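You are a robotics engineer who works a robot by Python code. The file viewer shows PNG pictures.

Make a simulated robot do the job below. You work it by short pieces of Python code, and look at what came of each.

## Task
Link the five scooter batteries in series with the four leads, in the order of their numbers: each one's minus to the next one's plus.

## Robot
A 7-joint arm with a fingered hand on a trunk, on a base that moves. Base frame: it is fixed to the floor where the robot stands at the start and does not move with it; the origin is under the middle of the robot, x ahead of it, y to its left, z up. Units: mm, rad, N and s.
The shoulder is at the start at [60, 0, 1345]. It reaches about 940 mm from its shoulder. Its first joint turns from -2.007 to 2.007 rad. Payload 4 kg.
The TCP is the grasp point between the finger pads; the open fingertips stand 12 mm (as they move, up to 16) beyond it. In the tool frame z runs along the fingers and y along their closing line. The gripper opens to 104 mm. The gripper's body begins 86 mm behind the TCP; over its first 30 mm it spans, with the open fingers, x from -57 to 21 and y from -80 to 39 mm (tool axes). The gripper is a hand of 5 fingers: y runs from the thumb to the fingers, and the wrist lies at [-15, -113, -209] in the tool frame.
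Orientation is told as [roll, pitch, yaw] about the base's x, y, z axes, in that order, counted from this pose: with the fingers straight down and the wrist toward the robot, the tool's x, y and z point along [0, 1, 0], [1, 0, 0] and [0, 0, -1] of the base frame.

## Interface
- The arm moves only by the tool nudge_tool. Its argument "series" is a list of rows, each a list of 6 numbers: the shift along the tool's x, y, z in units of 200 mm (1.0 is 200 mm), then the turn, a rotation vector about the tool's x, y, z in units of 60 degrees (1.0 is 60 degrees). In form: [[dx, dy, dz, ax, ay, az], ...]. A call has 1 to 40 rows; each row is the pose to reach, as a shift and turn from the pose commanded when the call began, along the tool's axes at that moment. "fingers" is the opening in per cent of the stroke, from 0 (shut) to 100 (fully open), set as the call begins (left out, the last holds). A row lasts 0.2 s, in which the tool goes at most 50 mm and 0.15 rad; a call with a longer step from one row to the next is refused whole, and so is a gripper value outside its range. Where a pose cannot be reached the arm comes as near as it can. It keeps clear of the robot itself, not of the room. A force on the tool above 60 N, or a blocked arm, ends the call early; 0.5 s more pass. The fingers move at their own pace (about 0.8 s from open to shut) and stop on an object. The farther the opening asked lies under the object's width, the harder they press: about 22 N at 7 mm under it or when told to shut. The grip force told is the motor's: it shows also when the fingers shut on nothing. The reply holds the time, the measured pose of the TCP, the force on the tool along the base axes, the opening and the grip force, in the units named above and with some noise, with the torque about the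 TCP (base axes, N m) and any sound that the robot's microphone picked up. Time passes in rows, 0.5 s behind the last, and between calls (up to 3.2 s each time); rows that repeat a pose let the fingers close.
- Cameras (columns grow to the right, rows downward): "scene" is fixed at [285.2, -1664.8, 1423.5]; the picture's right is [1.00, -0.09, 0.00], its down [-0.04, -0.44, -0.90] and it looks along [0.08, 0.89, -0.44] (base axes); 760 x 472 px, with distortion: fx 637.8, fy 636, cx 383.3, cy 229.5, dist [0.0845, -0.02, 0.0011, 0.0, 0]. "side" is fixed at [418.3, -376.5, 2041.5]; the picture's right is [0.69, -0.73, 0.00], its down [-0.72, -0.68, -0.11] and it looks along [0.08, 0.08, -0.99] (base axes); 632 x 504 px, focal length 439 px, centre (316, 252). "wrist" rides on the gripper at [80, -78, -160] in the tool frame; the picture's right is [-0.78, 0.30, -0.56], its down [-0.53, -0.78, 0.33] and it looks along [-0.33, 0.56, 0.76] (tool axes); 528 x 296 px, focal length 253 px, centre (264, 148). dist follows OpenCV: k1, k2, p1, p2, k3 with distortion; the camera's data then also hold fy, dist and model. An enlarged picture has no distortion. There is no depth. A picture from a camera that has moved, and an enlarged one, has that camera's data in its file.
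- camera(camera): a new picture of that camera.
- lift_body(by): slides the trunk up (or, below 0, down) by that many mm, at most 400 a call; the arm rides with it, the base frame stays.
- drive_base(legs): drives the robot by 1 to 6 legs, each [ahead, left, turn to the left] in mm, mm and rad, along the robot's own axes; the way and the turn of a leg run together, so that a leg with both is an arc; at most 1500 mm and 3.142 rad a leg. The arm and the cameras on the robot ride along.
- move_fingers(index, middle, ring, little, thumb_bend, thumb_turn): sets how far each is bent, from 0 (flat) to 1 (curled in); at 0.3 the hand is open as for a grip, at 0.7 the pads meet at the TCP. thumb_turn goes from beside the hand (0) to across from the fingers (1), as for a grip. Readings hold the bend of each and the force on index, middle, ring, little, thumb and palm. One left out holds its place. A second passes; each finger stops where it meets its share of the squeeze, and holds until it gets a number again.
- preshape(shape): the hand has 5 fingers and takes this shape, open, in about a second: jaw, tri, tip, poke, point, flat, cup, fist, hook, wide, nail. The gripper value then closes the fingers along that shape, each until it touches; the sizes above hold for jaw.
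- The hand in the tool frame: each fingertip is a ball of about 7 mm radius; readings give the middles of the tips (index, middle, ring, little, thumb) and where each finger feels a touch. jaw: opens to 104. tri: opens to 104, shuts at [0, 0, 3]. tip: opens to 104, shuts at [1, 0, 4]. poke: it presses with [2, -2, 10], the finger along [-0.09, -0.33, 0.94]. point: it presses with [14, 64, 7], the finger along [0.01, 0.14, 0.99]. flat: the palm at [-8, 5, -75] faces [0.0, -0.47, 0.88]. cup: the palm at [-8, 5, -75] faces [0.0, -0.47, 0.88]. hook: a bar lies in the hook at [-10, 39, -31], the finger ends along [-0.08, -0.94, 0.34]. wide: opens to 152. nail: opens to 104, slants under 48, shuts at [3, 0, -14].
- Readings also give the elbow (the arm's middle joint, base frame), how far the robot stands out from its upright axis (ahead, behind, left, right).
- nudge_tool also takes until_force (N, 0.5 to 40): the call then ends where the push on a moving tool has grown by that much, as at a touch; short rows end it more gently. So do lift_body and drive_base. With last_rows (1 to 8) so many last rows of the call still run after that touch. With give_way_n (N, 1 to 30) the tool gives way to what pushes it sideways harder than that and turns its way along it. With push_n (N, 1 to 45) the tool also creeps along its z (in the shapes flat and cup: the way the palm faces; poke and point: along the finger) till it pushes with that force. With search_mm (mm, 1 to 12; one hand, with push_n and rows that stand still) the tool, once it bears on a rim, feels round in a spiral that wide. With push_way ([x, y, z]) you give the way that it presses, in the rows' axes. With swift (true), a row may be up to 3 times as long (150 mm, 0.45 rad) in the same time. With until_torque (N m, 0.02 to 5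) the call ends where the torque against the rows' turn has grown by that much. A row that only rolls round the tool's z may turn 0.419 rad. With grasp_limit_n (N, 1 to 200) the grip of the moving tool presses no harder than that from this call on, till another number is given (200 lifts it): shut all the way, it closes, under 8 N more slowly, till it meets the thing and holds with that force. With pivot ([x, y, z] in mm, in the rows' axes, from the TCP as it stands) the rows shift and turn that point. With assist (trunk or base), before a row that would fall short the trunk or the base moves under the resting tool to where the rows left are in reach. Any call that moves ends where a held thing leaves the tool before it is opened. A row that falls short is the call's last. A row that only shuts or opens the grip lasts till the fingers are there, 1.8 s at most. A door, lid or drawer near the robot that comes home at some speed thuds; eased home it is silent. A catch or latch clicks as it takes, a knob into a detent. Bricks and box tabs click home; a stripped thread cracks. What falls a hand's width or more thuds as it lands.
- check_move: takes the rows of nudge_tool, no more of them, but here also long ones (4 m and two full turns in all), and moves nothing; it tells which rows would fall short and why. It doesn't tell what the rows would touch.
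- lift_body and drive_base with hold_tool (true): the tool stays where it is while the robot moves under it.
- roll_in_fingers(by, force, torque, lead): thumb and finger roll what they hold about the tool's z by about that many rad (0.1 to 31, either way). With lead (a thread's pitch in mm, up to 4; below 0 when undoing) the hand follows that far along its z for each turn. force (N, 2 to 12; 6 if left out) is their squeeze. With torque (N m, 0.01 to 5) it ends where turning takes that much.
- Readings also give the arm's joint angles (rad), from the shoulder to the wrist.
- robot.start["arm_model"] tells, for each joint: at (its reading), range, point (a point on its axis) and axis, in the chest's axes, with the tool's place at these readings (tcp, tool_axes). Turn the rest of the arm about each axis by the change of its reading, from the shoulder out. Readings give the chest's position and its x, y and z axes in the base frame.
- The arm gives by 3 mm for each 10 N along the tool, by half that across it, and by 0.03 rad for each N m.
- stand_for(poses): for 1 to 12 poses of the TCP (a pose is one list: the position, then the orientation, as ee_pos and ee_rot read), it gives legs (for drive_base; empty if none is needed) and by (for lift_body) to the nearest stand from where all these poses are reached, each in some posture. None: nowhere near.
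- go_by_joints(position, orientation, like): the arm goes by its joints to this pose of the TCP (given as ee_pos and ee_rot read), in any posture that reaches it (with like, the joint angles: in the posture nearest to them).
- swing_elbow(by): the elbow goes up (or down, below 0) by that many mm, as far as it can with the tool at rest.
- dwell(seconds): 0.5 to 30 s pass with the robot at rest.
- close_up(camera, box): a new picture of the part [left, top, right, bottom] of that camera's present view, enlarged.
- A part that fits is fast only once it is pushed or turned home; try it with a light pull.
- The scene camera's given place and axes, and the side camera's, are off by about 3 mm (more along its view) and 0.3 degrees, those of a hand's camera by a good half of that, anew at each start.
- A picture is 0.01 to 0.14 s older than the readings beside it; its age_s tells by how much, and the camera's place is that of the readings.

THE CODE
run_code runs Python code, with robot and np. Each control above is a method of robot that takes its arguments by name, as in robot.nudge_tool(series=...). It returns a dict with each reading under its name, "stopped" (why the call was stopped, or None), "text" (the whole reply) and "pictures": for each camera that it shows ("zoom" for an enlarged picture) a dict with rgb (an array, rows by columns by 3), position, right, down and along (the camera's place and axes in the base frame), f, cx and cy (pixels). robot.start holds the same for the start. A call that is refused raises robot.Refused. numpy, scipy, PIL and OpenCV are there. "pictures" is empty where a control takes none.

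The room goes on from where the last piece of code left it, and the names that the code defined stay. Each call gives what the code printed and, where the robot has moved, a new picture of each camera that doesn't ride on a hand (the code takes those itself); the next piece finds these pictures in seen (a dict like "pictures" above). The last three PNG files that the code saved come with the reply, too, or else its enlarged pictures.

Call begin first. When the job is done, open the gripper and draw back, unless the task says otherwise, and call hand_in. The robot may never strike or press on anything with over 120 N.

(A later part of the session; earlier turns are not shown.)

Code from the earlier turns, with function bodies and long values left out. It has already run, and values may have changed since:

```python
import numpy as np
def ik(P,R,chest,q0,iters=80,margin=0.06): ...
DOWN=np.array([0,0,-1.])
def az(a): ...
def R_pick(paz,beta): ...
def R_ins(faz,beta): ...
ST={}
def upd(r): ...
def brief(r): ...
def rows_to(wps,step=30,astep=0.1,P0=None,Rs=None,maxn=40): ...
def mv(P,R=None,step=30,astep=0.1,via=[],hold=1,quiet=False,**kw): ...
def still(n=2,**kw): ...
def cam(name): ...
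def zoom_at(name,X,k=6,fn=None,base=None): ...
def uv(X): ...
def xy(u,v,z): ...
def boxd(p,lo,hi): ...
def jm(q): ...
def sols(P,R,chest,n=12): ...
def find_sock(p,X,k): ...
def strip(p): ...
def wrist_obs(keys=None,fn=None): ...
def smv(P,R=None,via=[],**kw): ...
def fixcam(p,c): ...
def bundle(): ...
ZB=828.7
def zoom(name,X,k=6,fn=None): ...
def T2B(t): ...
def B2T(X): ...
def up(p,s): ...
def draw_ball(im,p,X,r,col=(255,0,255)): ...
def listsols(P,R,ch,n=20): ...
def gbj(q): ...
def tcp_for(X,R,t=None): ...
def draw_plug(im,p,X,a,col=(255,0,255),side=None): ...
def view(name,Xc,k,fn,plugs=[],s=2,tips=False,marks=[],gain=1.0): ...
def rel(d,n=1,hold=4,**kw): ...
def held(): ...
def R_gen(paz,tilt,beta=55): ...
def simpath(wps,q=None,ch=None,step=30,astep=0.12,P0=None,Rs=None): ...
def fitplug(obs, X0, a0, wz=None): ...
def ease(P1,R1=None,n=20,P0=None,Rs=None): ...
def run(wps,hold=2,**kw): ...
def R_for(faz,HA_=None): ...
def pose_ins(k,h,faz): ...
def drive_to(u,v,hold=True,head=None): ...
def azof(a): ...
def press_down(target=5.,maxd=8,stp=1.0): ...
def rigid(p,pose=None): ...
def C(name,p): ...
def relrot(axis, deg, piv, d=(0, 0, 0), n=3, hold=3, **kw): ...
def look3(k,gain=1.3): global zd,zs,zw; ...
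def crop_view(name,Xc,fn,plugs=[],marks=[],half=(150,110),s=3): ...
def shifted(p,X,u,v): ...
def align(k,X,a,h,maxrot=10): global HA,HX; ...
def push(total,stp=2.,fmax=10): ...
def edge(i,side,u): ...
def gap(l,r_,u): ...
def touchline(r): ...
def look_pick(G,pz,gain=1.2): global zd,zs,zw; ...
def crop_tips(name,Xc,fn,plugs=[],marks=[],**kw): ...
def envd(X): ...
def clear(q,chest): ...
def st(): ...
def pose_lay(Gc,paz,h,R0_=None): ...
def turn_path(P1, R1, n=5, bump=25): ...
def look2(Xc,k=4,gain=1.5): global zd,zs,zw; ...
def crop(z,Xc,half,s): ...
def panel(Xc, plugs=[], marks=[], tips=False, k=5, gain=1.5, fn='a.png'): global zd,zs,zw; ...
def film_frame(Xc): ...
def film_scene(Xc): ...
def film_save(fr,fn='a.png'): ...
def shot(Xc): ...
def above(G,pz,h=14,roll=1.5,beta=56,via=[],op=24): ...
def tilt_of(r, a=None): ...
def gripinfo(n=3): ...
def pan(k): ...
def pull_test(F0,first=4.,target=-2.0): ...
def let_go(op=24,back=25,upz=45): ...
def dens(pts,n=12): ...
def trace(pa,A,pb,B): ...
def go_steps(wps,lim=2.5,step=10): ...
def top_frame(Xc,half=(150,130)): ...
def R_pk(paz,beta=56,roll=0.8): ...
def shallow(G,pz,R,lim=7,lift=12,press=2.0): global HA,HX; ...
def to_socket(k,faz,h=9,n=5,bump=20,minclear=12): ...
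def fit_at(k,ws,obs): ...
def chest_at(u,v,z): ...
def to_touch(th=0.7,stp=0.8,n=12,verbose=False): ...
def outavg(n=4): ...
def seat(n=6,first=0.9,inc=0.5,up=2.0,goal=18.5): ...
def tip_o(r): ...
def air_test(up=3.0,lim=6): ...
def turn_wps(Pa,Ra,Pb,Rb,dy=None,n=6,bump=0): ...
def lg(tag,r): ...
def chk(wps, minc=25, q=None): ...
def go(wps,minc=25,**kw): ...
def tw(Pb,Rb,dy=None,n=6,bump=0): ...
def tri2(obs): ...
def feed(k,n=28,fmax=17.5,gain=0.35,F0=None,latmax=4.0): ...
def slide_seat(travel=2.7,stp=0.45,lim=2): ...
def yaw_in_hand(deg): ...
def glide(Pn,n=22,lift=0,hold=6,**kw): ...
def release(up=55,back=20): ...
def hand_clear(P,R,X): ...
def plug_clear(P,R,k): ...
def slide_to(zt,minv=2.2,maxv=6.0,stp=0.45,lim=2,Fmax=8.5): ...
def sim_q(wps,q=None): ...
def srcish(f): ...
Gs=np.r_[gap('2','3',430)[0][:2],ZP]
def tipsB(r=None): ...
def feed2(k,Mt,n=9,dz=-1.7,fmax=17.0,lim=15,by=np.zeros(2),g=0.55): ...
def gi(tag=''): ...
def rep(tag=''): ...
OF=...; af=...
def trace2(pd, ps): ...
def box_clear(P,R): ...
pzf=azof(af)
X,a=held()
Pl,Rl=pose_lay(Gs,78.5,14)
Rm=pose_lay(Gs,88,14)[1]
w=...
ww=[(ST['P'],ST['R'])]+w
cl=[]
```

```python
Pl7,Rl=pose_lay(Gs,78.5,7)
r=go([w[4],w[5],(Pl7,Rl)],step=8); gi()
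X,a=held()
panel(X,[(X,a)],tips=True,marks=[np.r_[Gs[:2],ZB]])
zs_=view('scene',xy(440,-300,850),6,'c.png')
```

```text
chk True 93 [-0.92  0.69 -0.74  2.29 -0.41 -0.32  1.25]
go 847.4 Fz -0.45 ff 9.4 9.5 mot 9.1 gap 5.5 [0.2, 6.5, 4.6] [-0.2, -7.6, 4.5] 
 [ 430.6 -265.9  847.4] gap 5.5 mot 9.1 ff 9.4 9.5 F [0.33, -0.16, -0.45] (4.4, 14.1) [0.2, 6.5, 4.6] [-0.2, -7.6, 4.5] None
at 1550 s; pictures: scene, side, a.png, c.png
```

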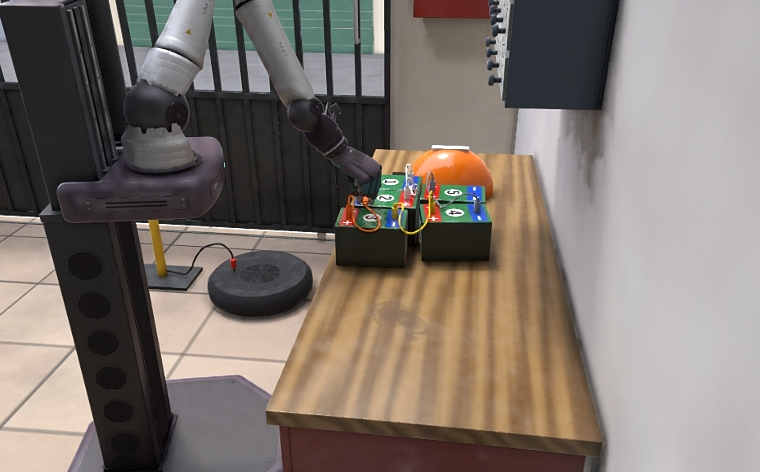

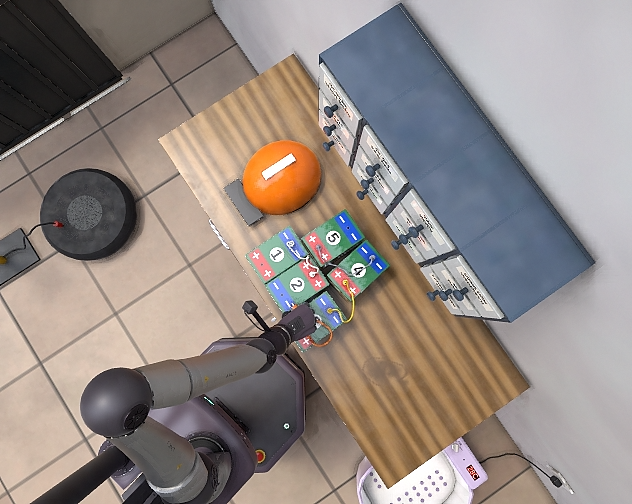

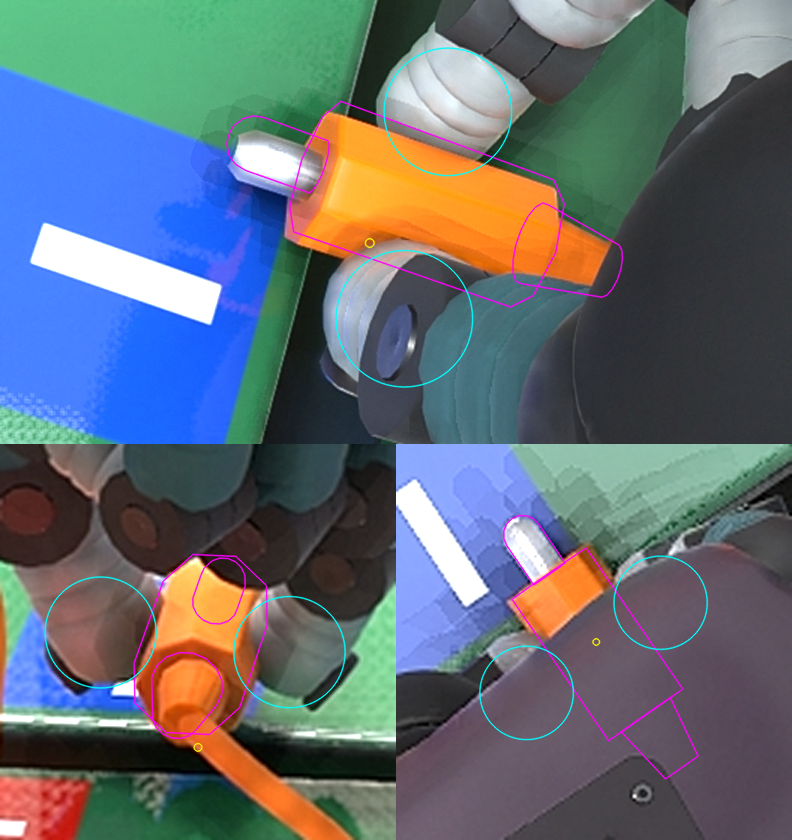

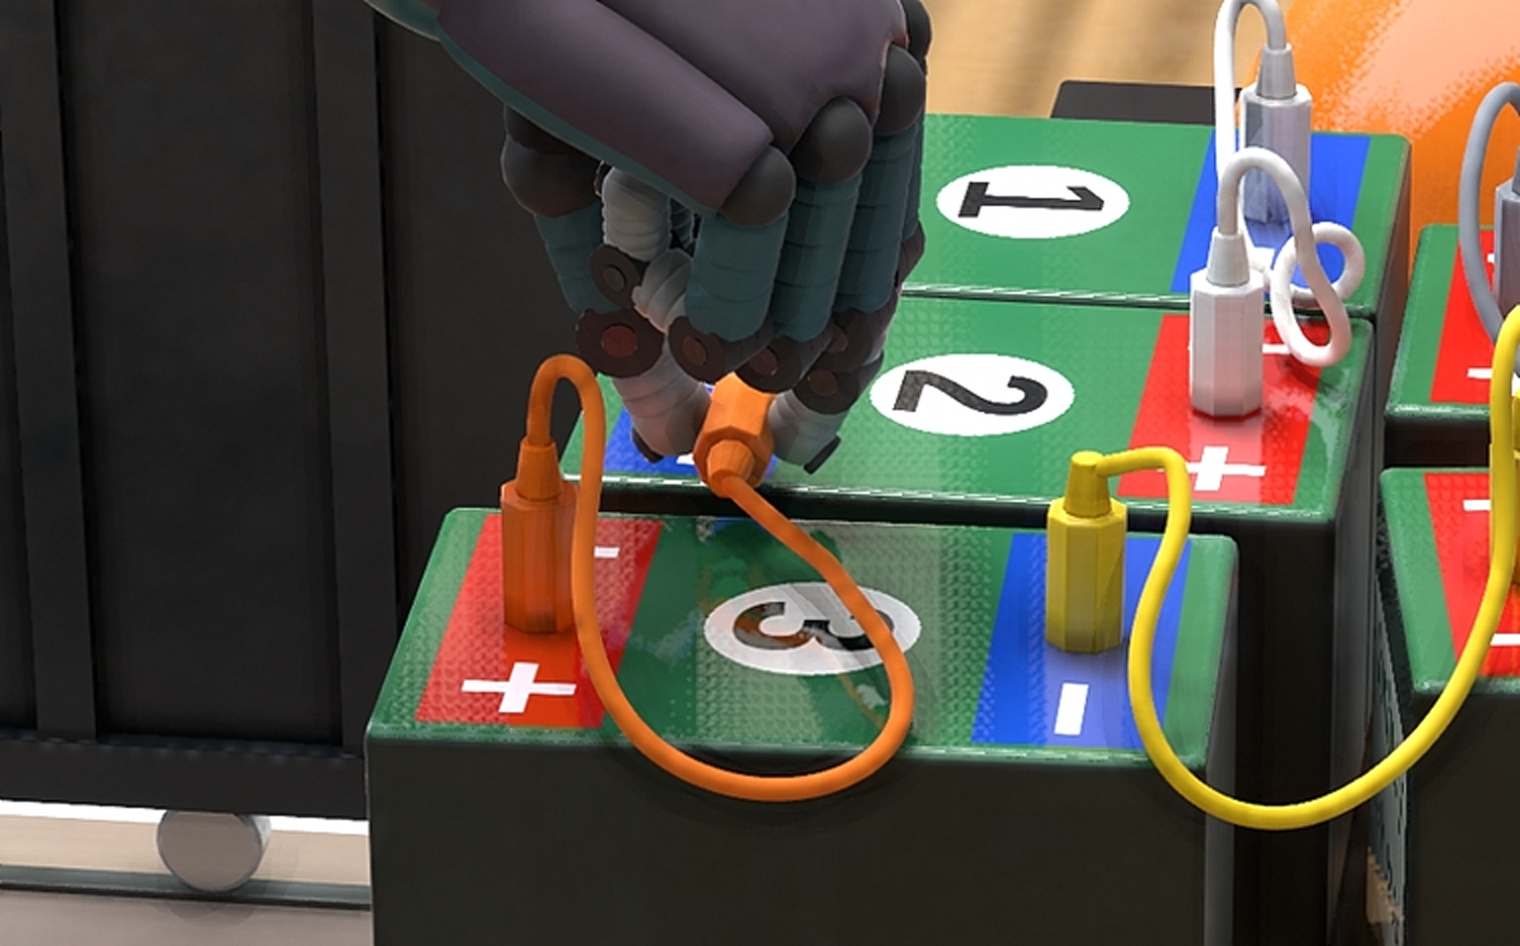

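```python
F0=np.array(still(4)['mean force'])
r=rel(az(78.5)*0.8+[0,0,-2.5],hold=2)
r=to_touch(1.0); gi('touch')
r=still(3,fingers=0,grasp_limit_n=2); gi('lim2')
for i in range(3):
    Fz=ST['r']['mean force'][2]-F0[2]
    dz=float(np.clip((Fz-1.2)*0.4,-0.6,0.6))
    r=relrot(np.cross(az(78.5),DOWN),-8.0,[0.7,0,4.2],d=[0,0,dz]); gi(i)
HA=ST['R'].T@az(78.5); HX=np.array([0.8,0,4.3]); print(HA)
X,a=held()
panel(X,[(X,a)],tips=True,marks=[np.r_[Gs[:2],ZB]])
zs_=view('scene',xy(440,-300,850),6,'c.png',gain=1.4)
```

```text
touch [ 430.9 -263.6  840. ] gap 6.2 mot 8.9 ff 9.8 9.8 F [0.13, -0.45, 1.18] (4.1, 15.2) [1.1, 7.1, 5.2] [0.2, -8.0, 3.5] None
lim2 [ 431.4 -265.3  840.5] gap 4.9 mot 2.3 ff 4.0 4.2 F [0.0, 0.03, 1.52] (4.3, 15.9) [-0.4, 7.4, 5.1] [0.0, -8.4, 3.7] None
0 [ 431.3 -265.5  840.7] gap 3.9 mot 2.4 ff 4.0 3.7 F [0.04, 0.24, 2.32] (4.6, 13.8) [-0.3, 5.7, 4.6] [-0.9, -8.1, 4.7] None
1 [ 431.  -265.7  840.5] gap 3.8 mot 2.3 ff 4.0 3.8 F [-0.07, -0.23, 1.64] (4.8, 14.0) [0.7, 5.9, 4.5] [-1.0, -8.0, 5.2] None
2 [ 430.9 -265.5  840. ] gap 4.2 mot 1.8 ff 4.5 4.3 F [0.57, 0.84, 1.67] (5.1, 14.7) [-0.4, 7.3, 5.7] [0.6, -7.3, 4.8] None
[ 0.83 -0.11  0.55]
at 1562 s; pictures: scene, side, a.png, c.png
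```

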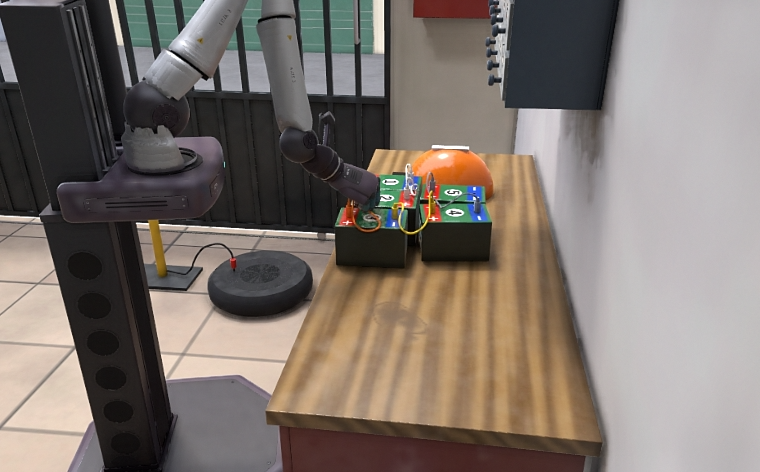

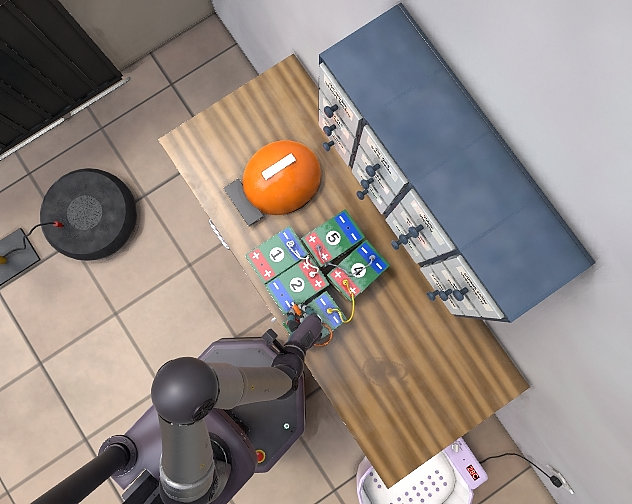

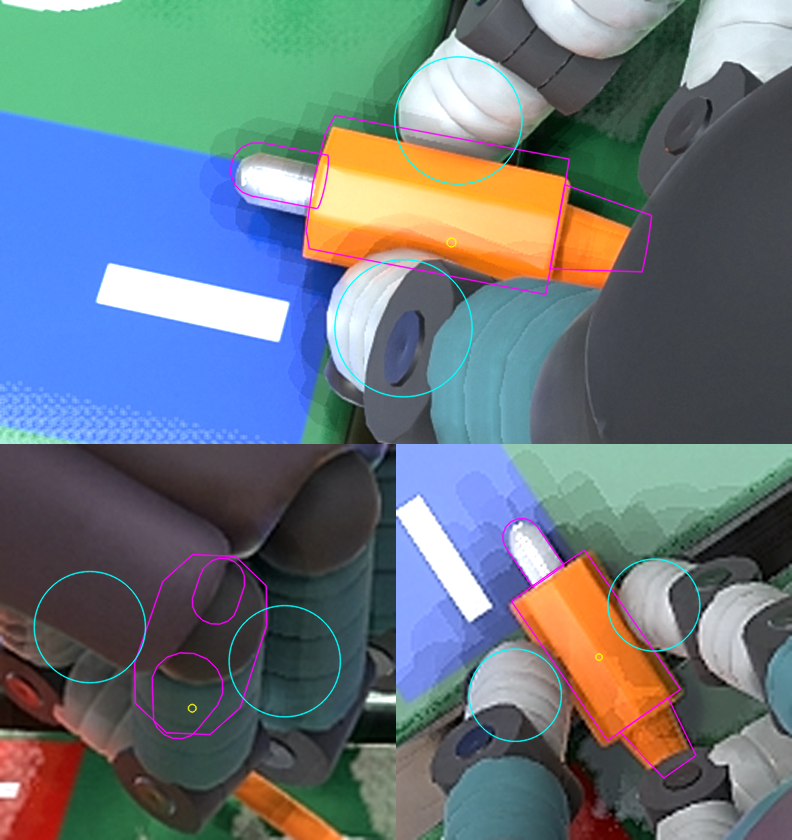

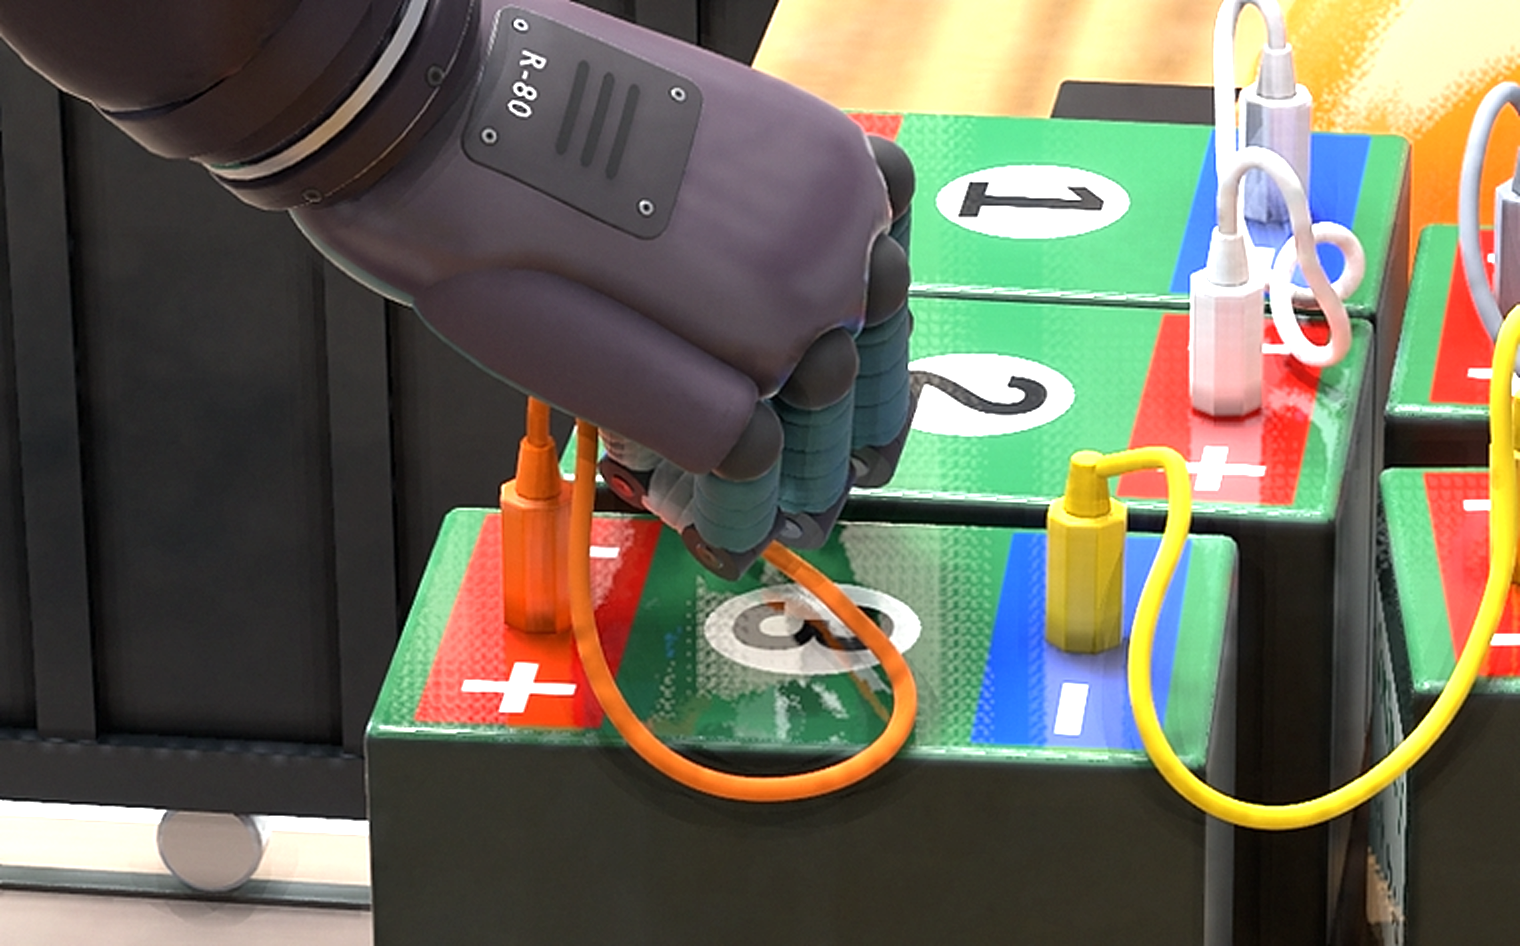

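```python
r=still(4,fingers=16); gi('open')
r=relrot(np.array([0,0,1.0]),6.0,[0.7,0,4.2],d=-az(78.5)*2.8); gi('yaw')
HA=ST['R'].T@az(78.5)
X,a=held()
panel(X,[(X,a)],tips=True,marks=[np.r_[Gs[:2],ZB]])
```

```text
open [ 430.6 -265.7  840. ] gap 16.1 mot 1.0 ff 0.6 0.6 F [0.22, 0.34, 0.58] (3.9, 17.0) [-0.7, 8.9, 3.4] [0.5, -7.9, 6.0] None
yaw [ 430.5 -268.4  840. ] gap 15.3 mot 0.4 ff 0.4 0.5 F [0.13, 0.16, 0.31] (3.3, 15.6) [-1.1, 9.0, 2.9] [1.4, -6.2, 5.2] None
at 1566 s; pictures: scene, side, a.png
```

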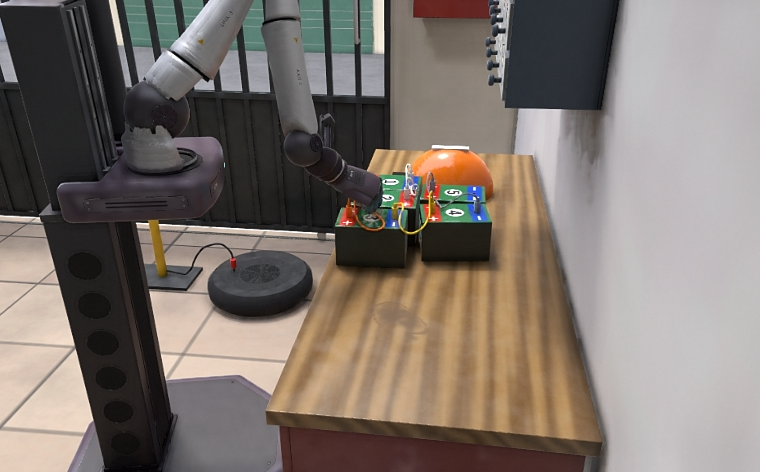

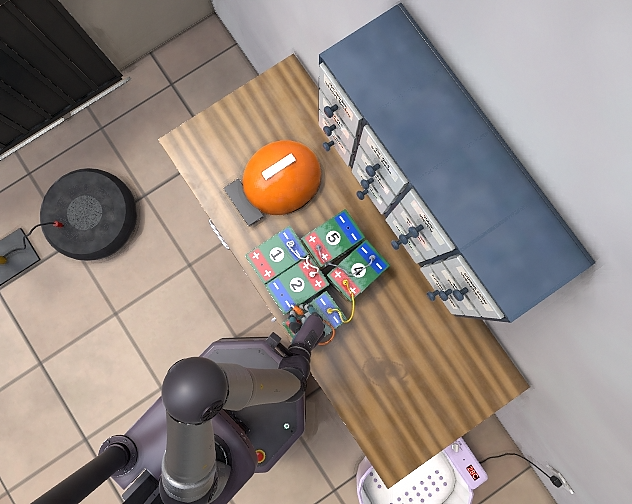

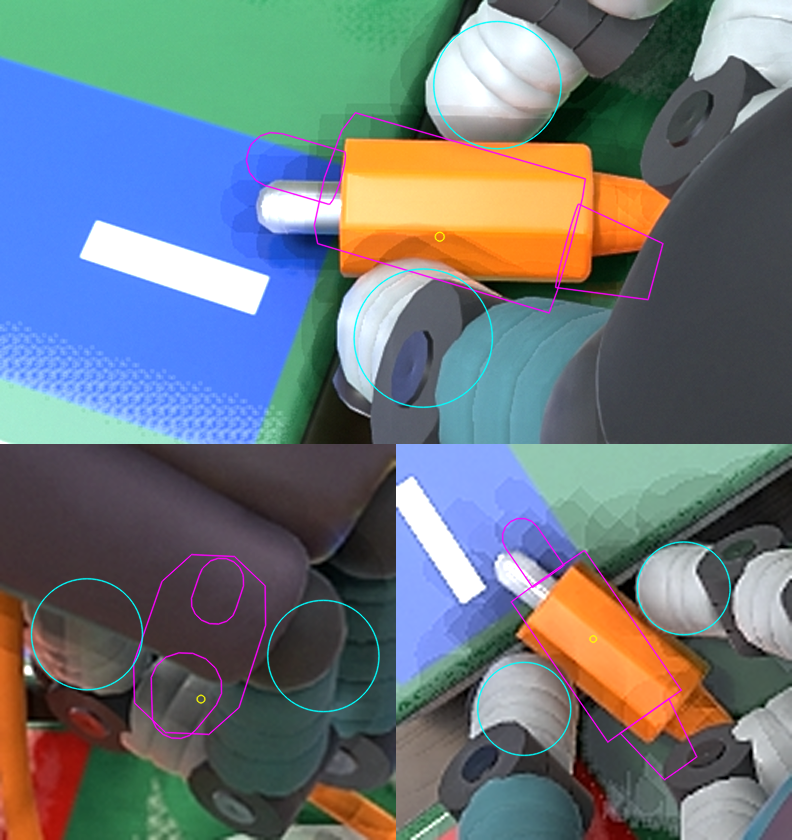

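```python
r=still(4,fingers=0,grasp_limit_n=1.5); gi('light')
r=relrot(np.array([0,0,1.0]),-5.0,[0.7,0,4.2],d=az(78.5)*2.0); gi('yaw')
for i in range(8):
    if ST['P'][2]<837.6: break
    r=rel([0,0,-0.7],hold=2); gi(i)
    if r['mean force'][2]-F0[2]>6.0: break
HA=ST['R'].T@az(78.5)
X,a=held()
panel(X,[(X,a)],tips=True,marks=[np.r_[Gs[:2],ZB]])
```

```text
light [ 430.5 -268.4  839.9] gap 14.0 mot 1.6 ff 1.7 1.8 F [0.02, 0.05, 0.26] (2.9, 16.8) [-0.8, 9.0, 2.5] [1.4, -7.5, 5.0] None
yaw [ 430.3 -267.5  839.1] gap 14.0 mot 1.5 ff 1.8 1.6 F [-0.07, -0.09, 0.46] (3.1, 16.4) [-0.8, 9.2, 2.5] [1.1, -6.9, 5.2] None
0 [ 430.7 -266.5  841.3] gap 14.0 mot 1.3 ff 1.8 1.8 F [0.04, 0.0, 0.71] (3.3, 14.3) [-0.6, 7.5, 2.8] [0.7, -6.6, 5.1] None
1 [ 430.6 -266.7  841. ] gap 14.1 mot 1.5 ff 2.0 1.7 F [0.71, -0.01, 1.53] (3.1, 17.1) [-1.6, 10.0, 2.8] [0.7, -6.9, 4.1] None
2 [ 431.4 -266.8  838.2] gap 14.2 mot 1.7 ff 1.7 2.3 F [0.05, 0.27, 1.75] (3.1, 15.1) [-1.3, 7.9, 3.5] [1.3, -7.0, 4.0] None
3 [ 431.1 -266.9  838.3] gap 14.2 mot 1.6 ff 2.2 1.9 F [-0.31, 0.23, 1.31] (2.6, 14.8) [-1.2, 7.5, 2.4] [0.8, -7.1, 3.7] None
4 [ 429.9 -268.   837.7] gap 14.2 mot 1.8 ff 3.7 2.1 F [0.18, -0.64, 2.85] (4.3, 17.7) [0.8, 10.7, 7.1] [0.6, -6.8, 4.3] None
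5 [ 430.  -268.2  837.5] gap 14.3 mot 1.1 ff 4.6 2.3 F [-0.07, -0.35, 4.94] (3.9, 20.1) [1.1, 12.5, 7.1] [1.0, -7.3, 3.7] None
at 1572 s; pictures: scene, side, a.png
```

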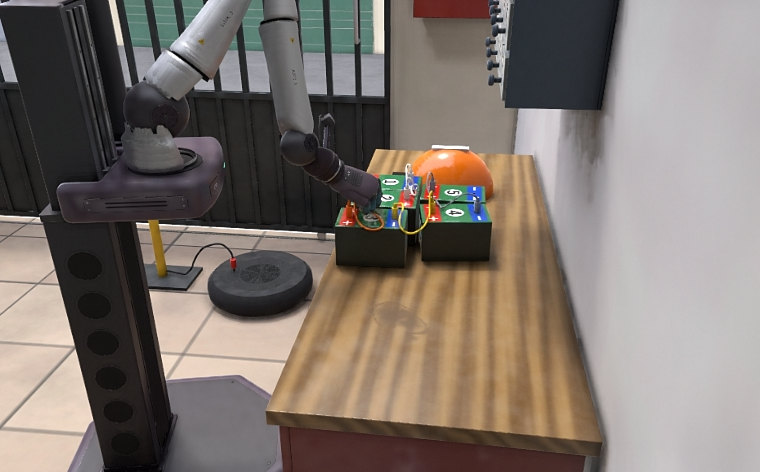

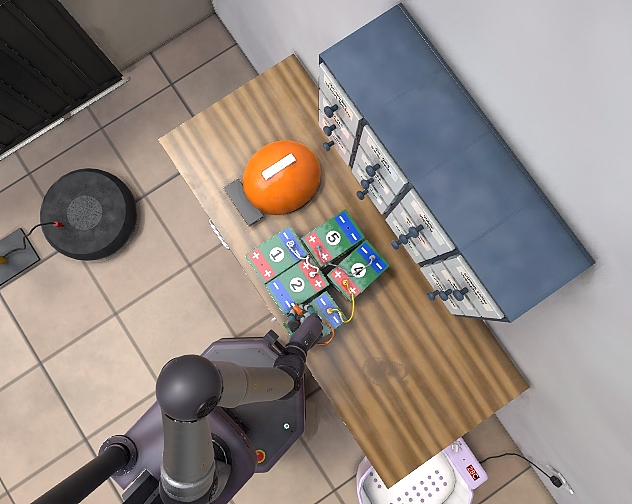

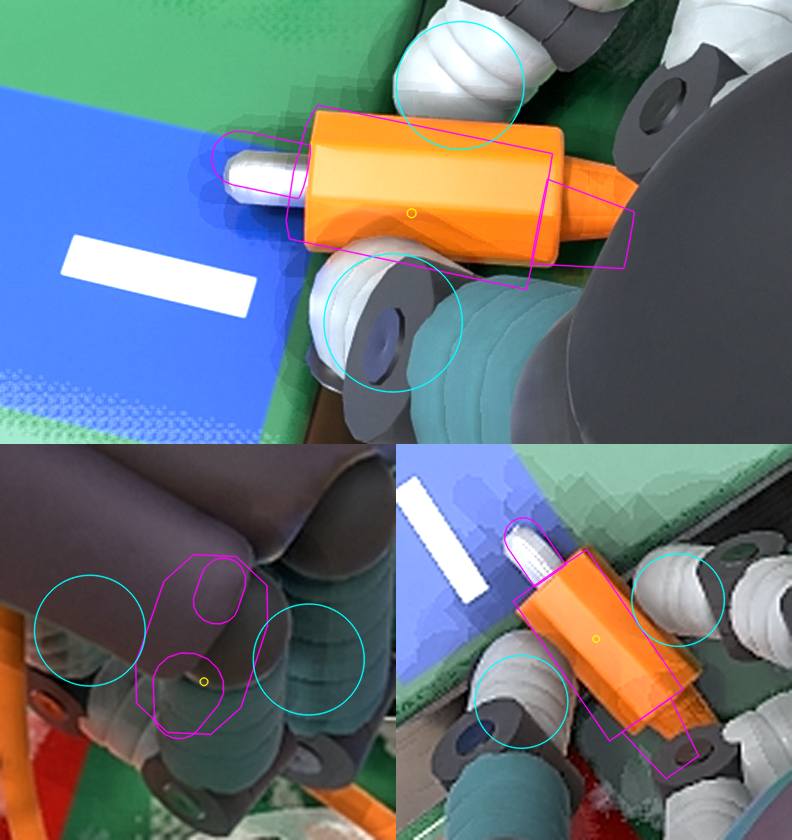

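```python
r=rel([0,0,1.1],hold=2); gi('unload')
r=still(5,fingers=0,grasp_limit_n=200); gi('200')
r=rel([0,0,6]); gi('up')
r=still(6); gi('hold')
X,a=held()
panel(X,[(X,a)],tips=True,marks=[np.r_[Gs[:2],ZB]])
```

```text
unload [ 429.9 -268.2  837.6] gap 14.3 mot 1.9 ff 3.2 2.1 F [-0.17, -0.2, 3.23] (3.9, 17.0) [-0.9, 9.7, 4.7] [0.7, -7.2, 4.5] None
200 [ 429.5 -267.9  837.8] gap 9.5 mot 21.8 ff 22.4 20.9 F [0.24, 0.04, 1.81] (2.8, 16.2) [0.8, 9.0, 4.8] [1.3, -7.1, 3.4] None
up [ 429.7 -266.3  842.4] gap 9.4 mot 22.1 ff 20.8 20.8 F [-0.28, 1.12, -1.53] (2.3, 14.8) [-0.3, 8.2, 2.8] [0.6, -6.6, 3.0] None
hold [ 429.8 -266.3  842.5] gap 9.4 mot 21.8 ff 20.7 20.6 F [-0.26, 0.96, -1.0] (2.4, 15.5) [-1.2, 7.9, 2.6] [0.4, -7.5, 2.7] None
at 1577 s; pictures: scene, side, a.png
```

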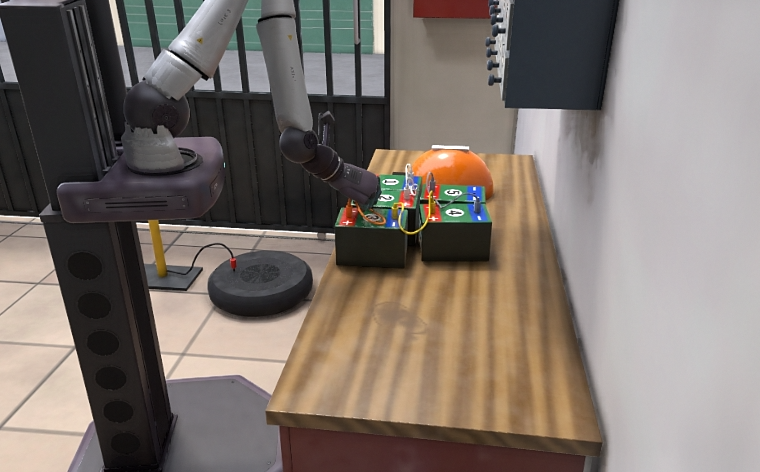

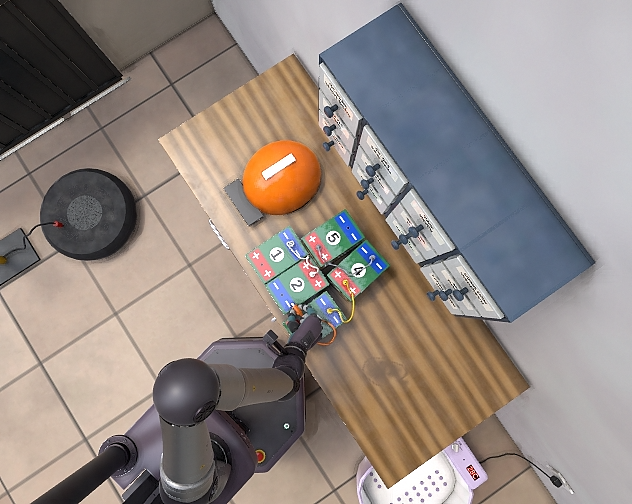

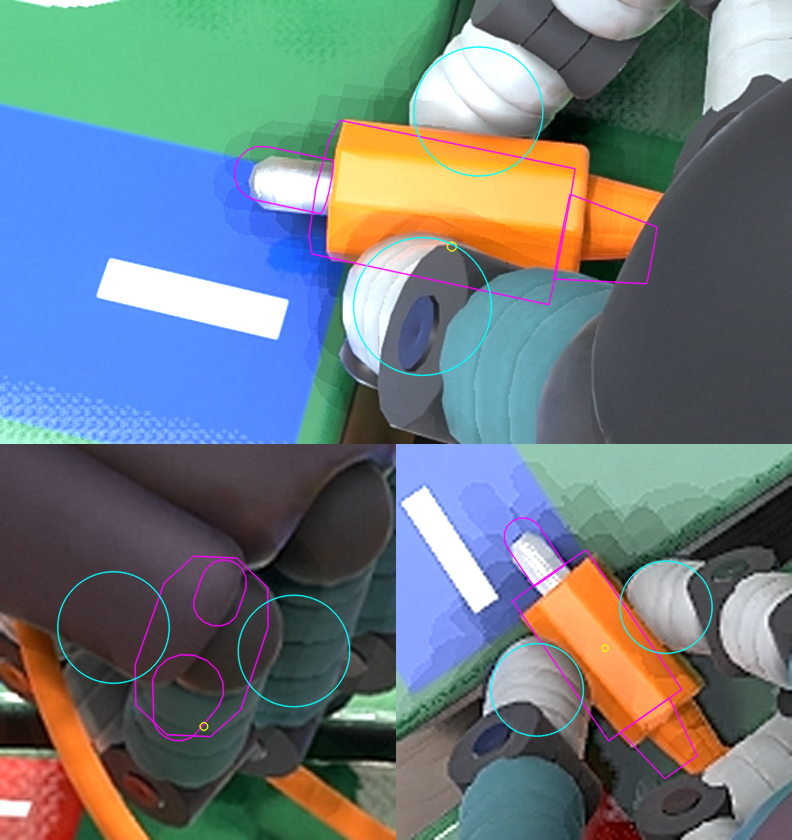

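```python
zs_=view('scene',xy(425,-310,865),6,'b.png',gain=1.7)
zw_=view('wrist',xy(415,-310,860),1.6,'c.png',gain=1.4)
zd_=view('side',xy(425,-310,865),6,'d.png',gain=1.2)
print(ST['r']['finger forces'],ST['r']['torque'],ST['r']['touch'])
```

```text
[20.7, 0.0, 0.1, 0.0, 20.6, 0.0] [0.06, -0.03, -0.06] [[-1.2, 7.9, 2.6], None, None, None, [0.4, -7.5, 2.7]]
at 1577 s; pictures: b.png, c.png, d.png
```

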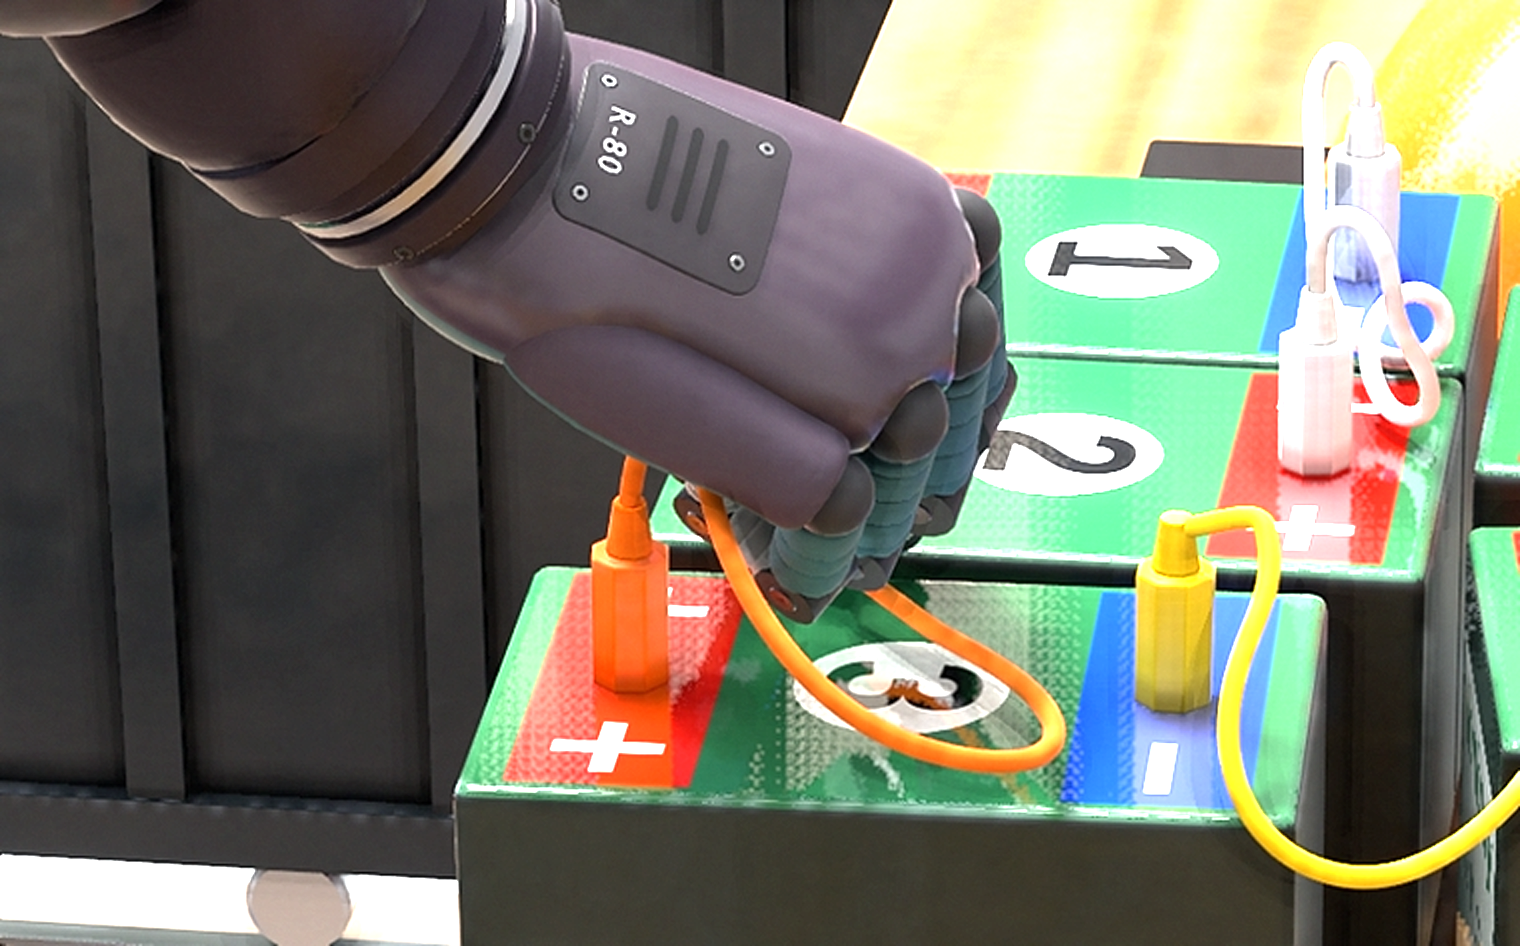

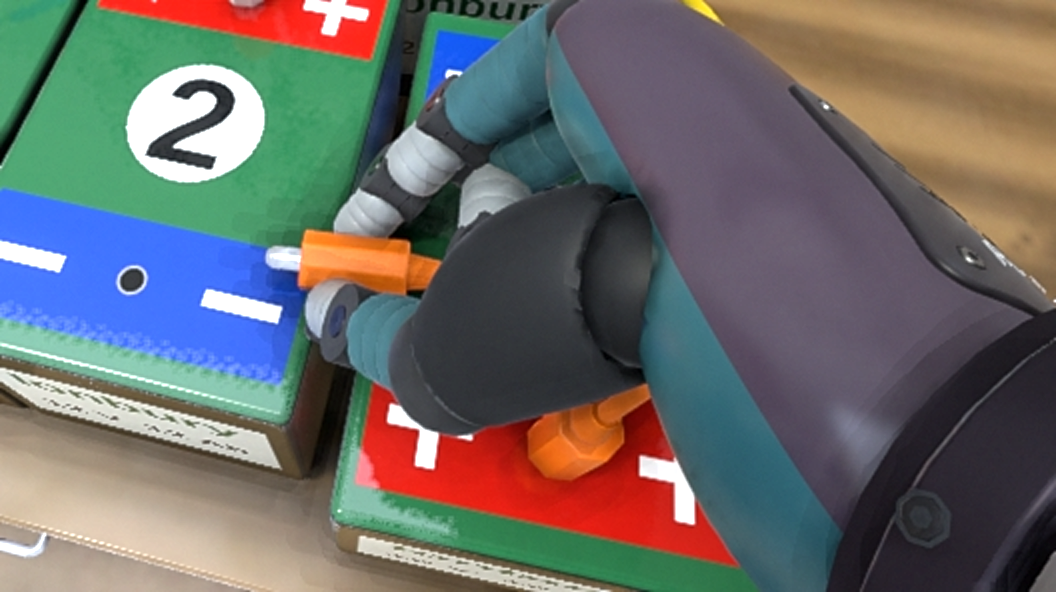

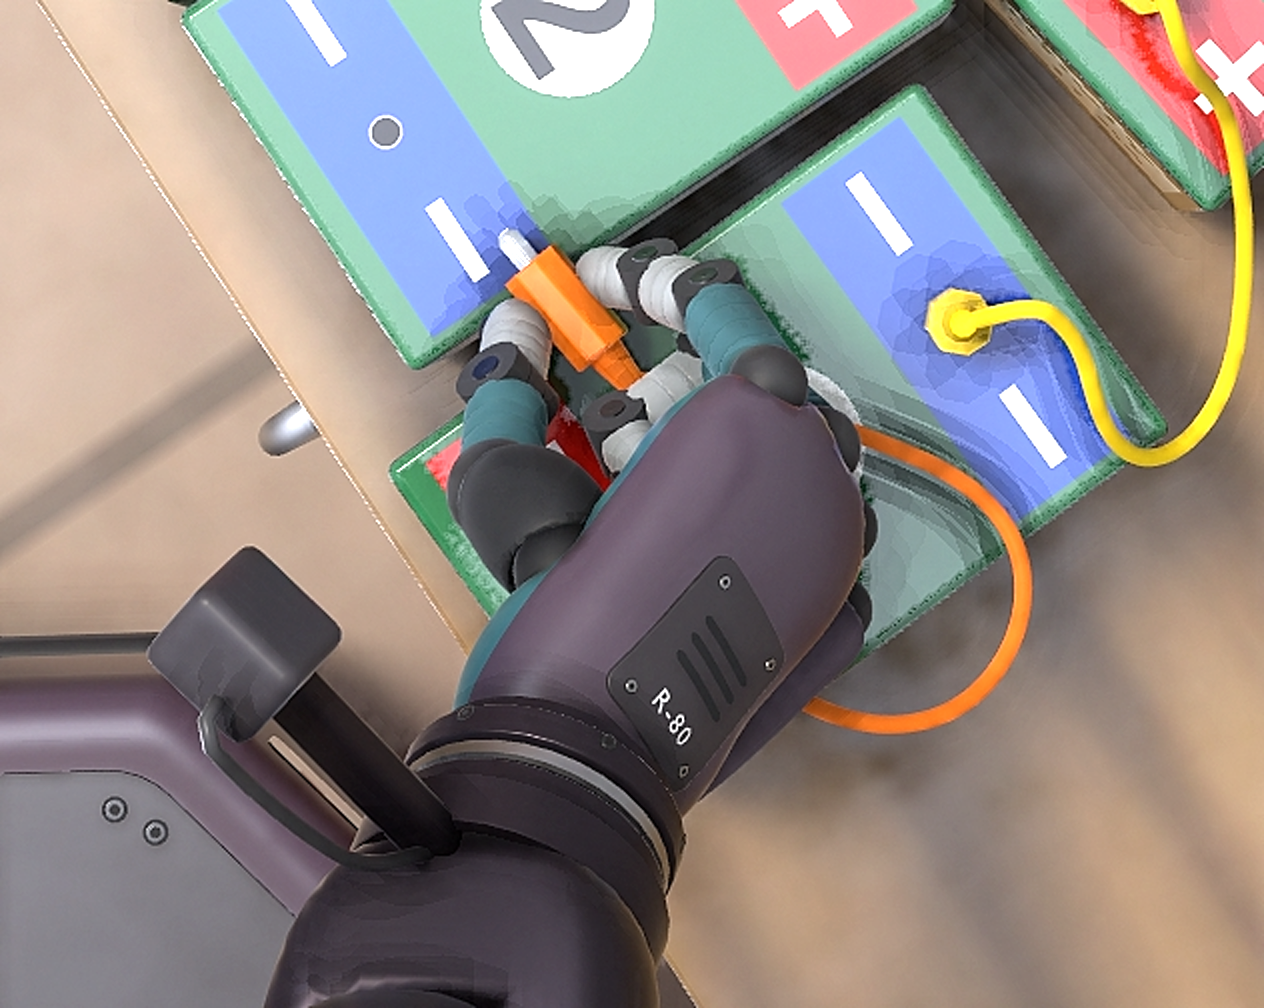

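```python
uh=xy(1,0,0)
for i in range(5):
    r=rel(uh*3.0+[0,0,-0.3 if i<2 else 0],hold=4); F=np.array(r['mean force'])-F0
    print(np.round(uv(ST['P']),1),np.round(F,2),r['torque'],r['finger forces'])
    if np.linalg.norm(F)>3.2: break
zs_=view('scene',xy(425,-310,865),6,'b.png',gain=1.7)
zw_=view('wrist',xy(415,-310,860),1.6,'c.png',gain=1.4)
```

```text
[ 433.8 -267.   841.2] [-0.92  0.84 -1.75] [0.05, -0.04, -0.11] [20.8, 0.0, 0.0, 0.0, 20.7, 0.0]
[ 436.5 -267.7  842. ] [-0.06 -0.01 -0.12] [0.01, 0.01, 0.02] [20.8, 0.0, 0.0, 0.0, 20.6, 0.1]
[ 439.5 -267.3  842.8] [-0.05 -0.43  0.02] [0.01, -0.01, -0.01] [20.7, 0.1, 0.1, 0.0, 20.6, 0.0]
[ 442.  -268.   841.8] [ 0.25 -0.14 -0.08] [-0.01, 0.0, 0.0] [20.7, 0.0, 0.1, 0.0, 20.7, 0.0]
[ 446.8 -267.4  843.2] [ 0.33 -0.35  0.03] [0.0, 0.0, -0.04] [20.8, 0.0, 0.0, 0.0, 20.8, 0.0]
at 1582 s; pictures: scene, side, b.png, c.png
```

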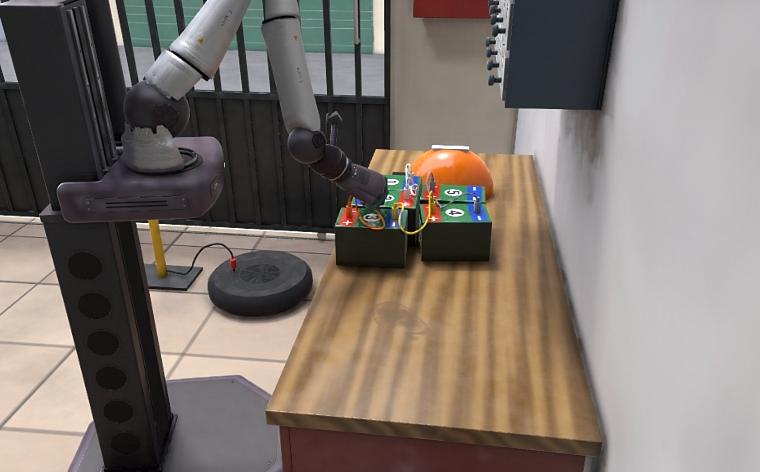

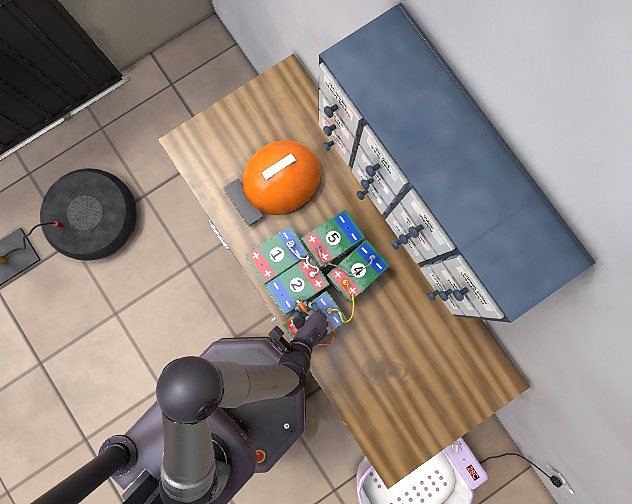

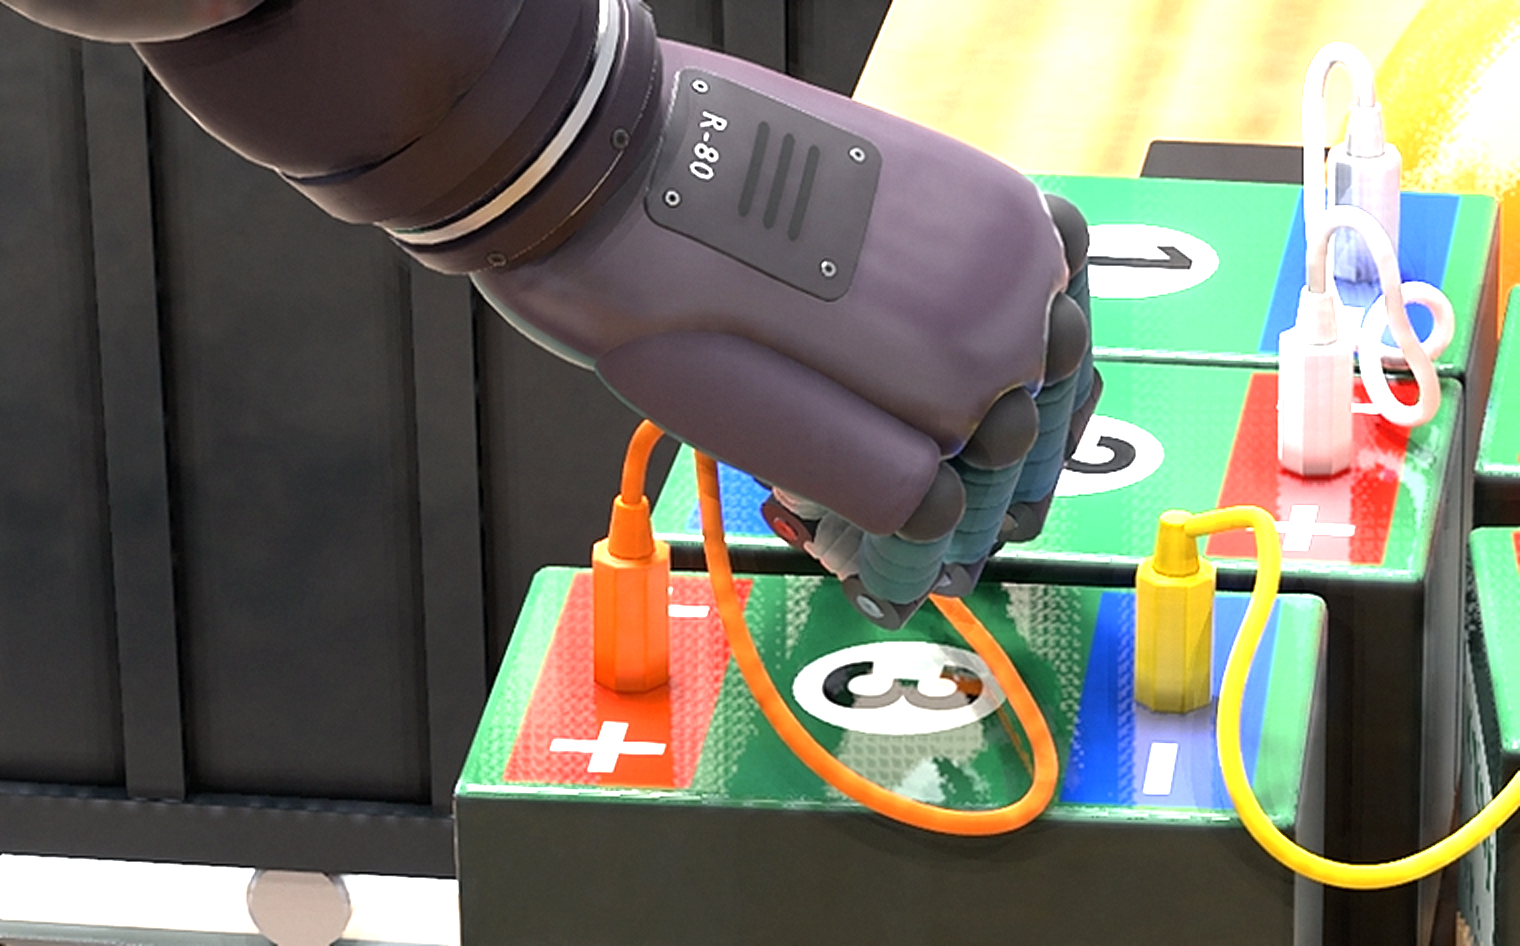

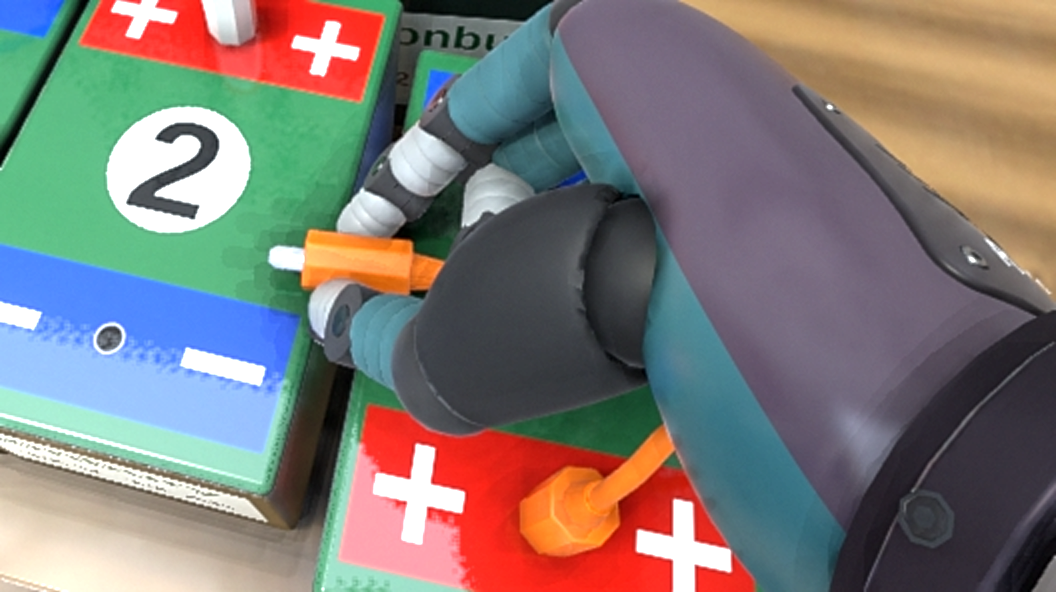

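```python
r=go([(ST['P']+[0,0,20],ST['R']),(xy(445,-250,895),ST['R'])],step=6,fingers=0,grasp_limit_n=14); gi()
X,a=held()
panel(X,[(X,a)],tips=True)
zs_=view('scene',xy(435,-290,870),5,'b.png',gain=1.4)
```

```text
chk True 87 [-0.54  0.55 -0.59  2.32 -0.81 -0.66  1.56]
go 893.8 Fz -0.01 ff 13.8 13.8 mot 14.4 gap 9.5 [1.0, 8.0, 4.0] [1.3, -7.2, 2.5] 
 [ 443.  -249.7  893.8] gap 9.5 mot 14.4 ff 13.8 13.8 F [-0.49, 0.07, -0.01] (2.0, 15.3) [1.0, 8.0, 4.0] [1.3, -7.2, 2.5] None
at 1585 s; pictures: scene, side, a.png, b.png
```

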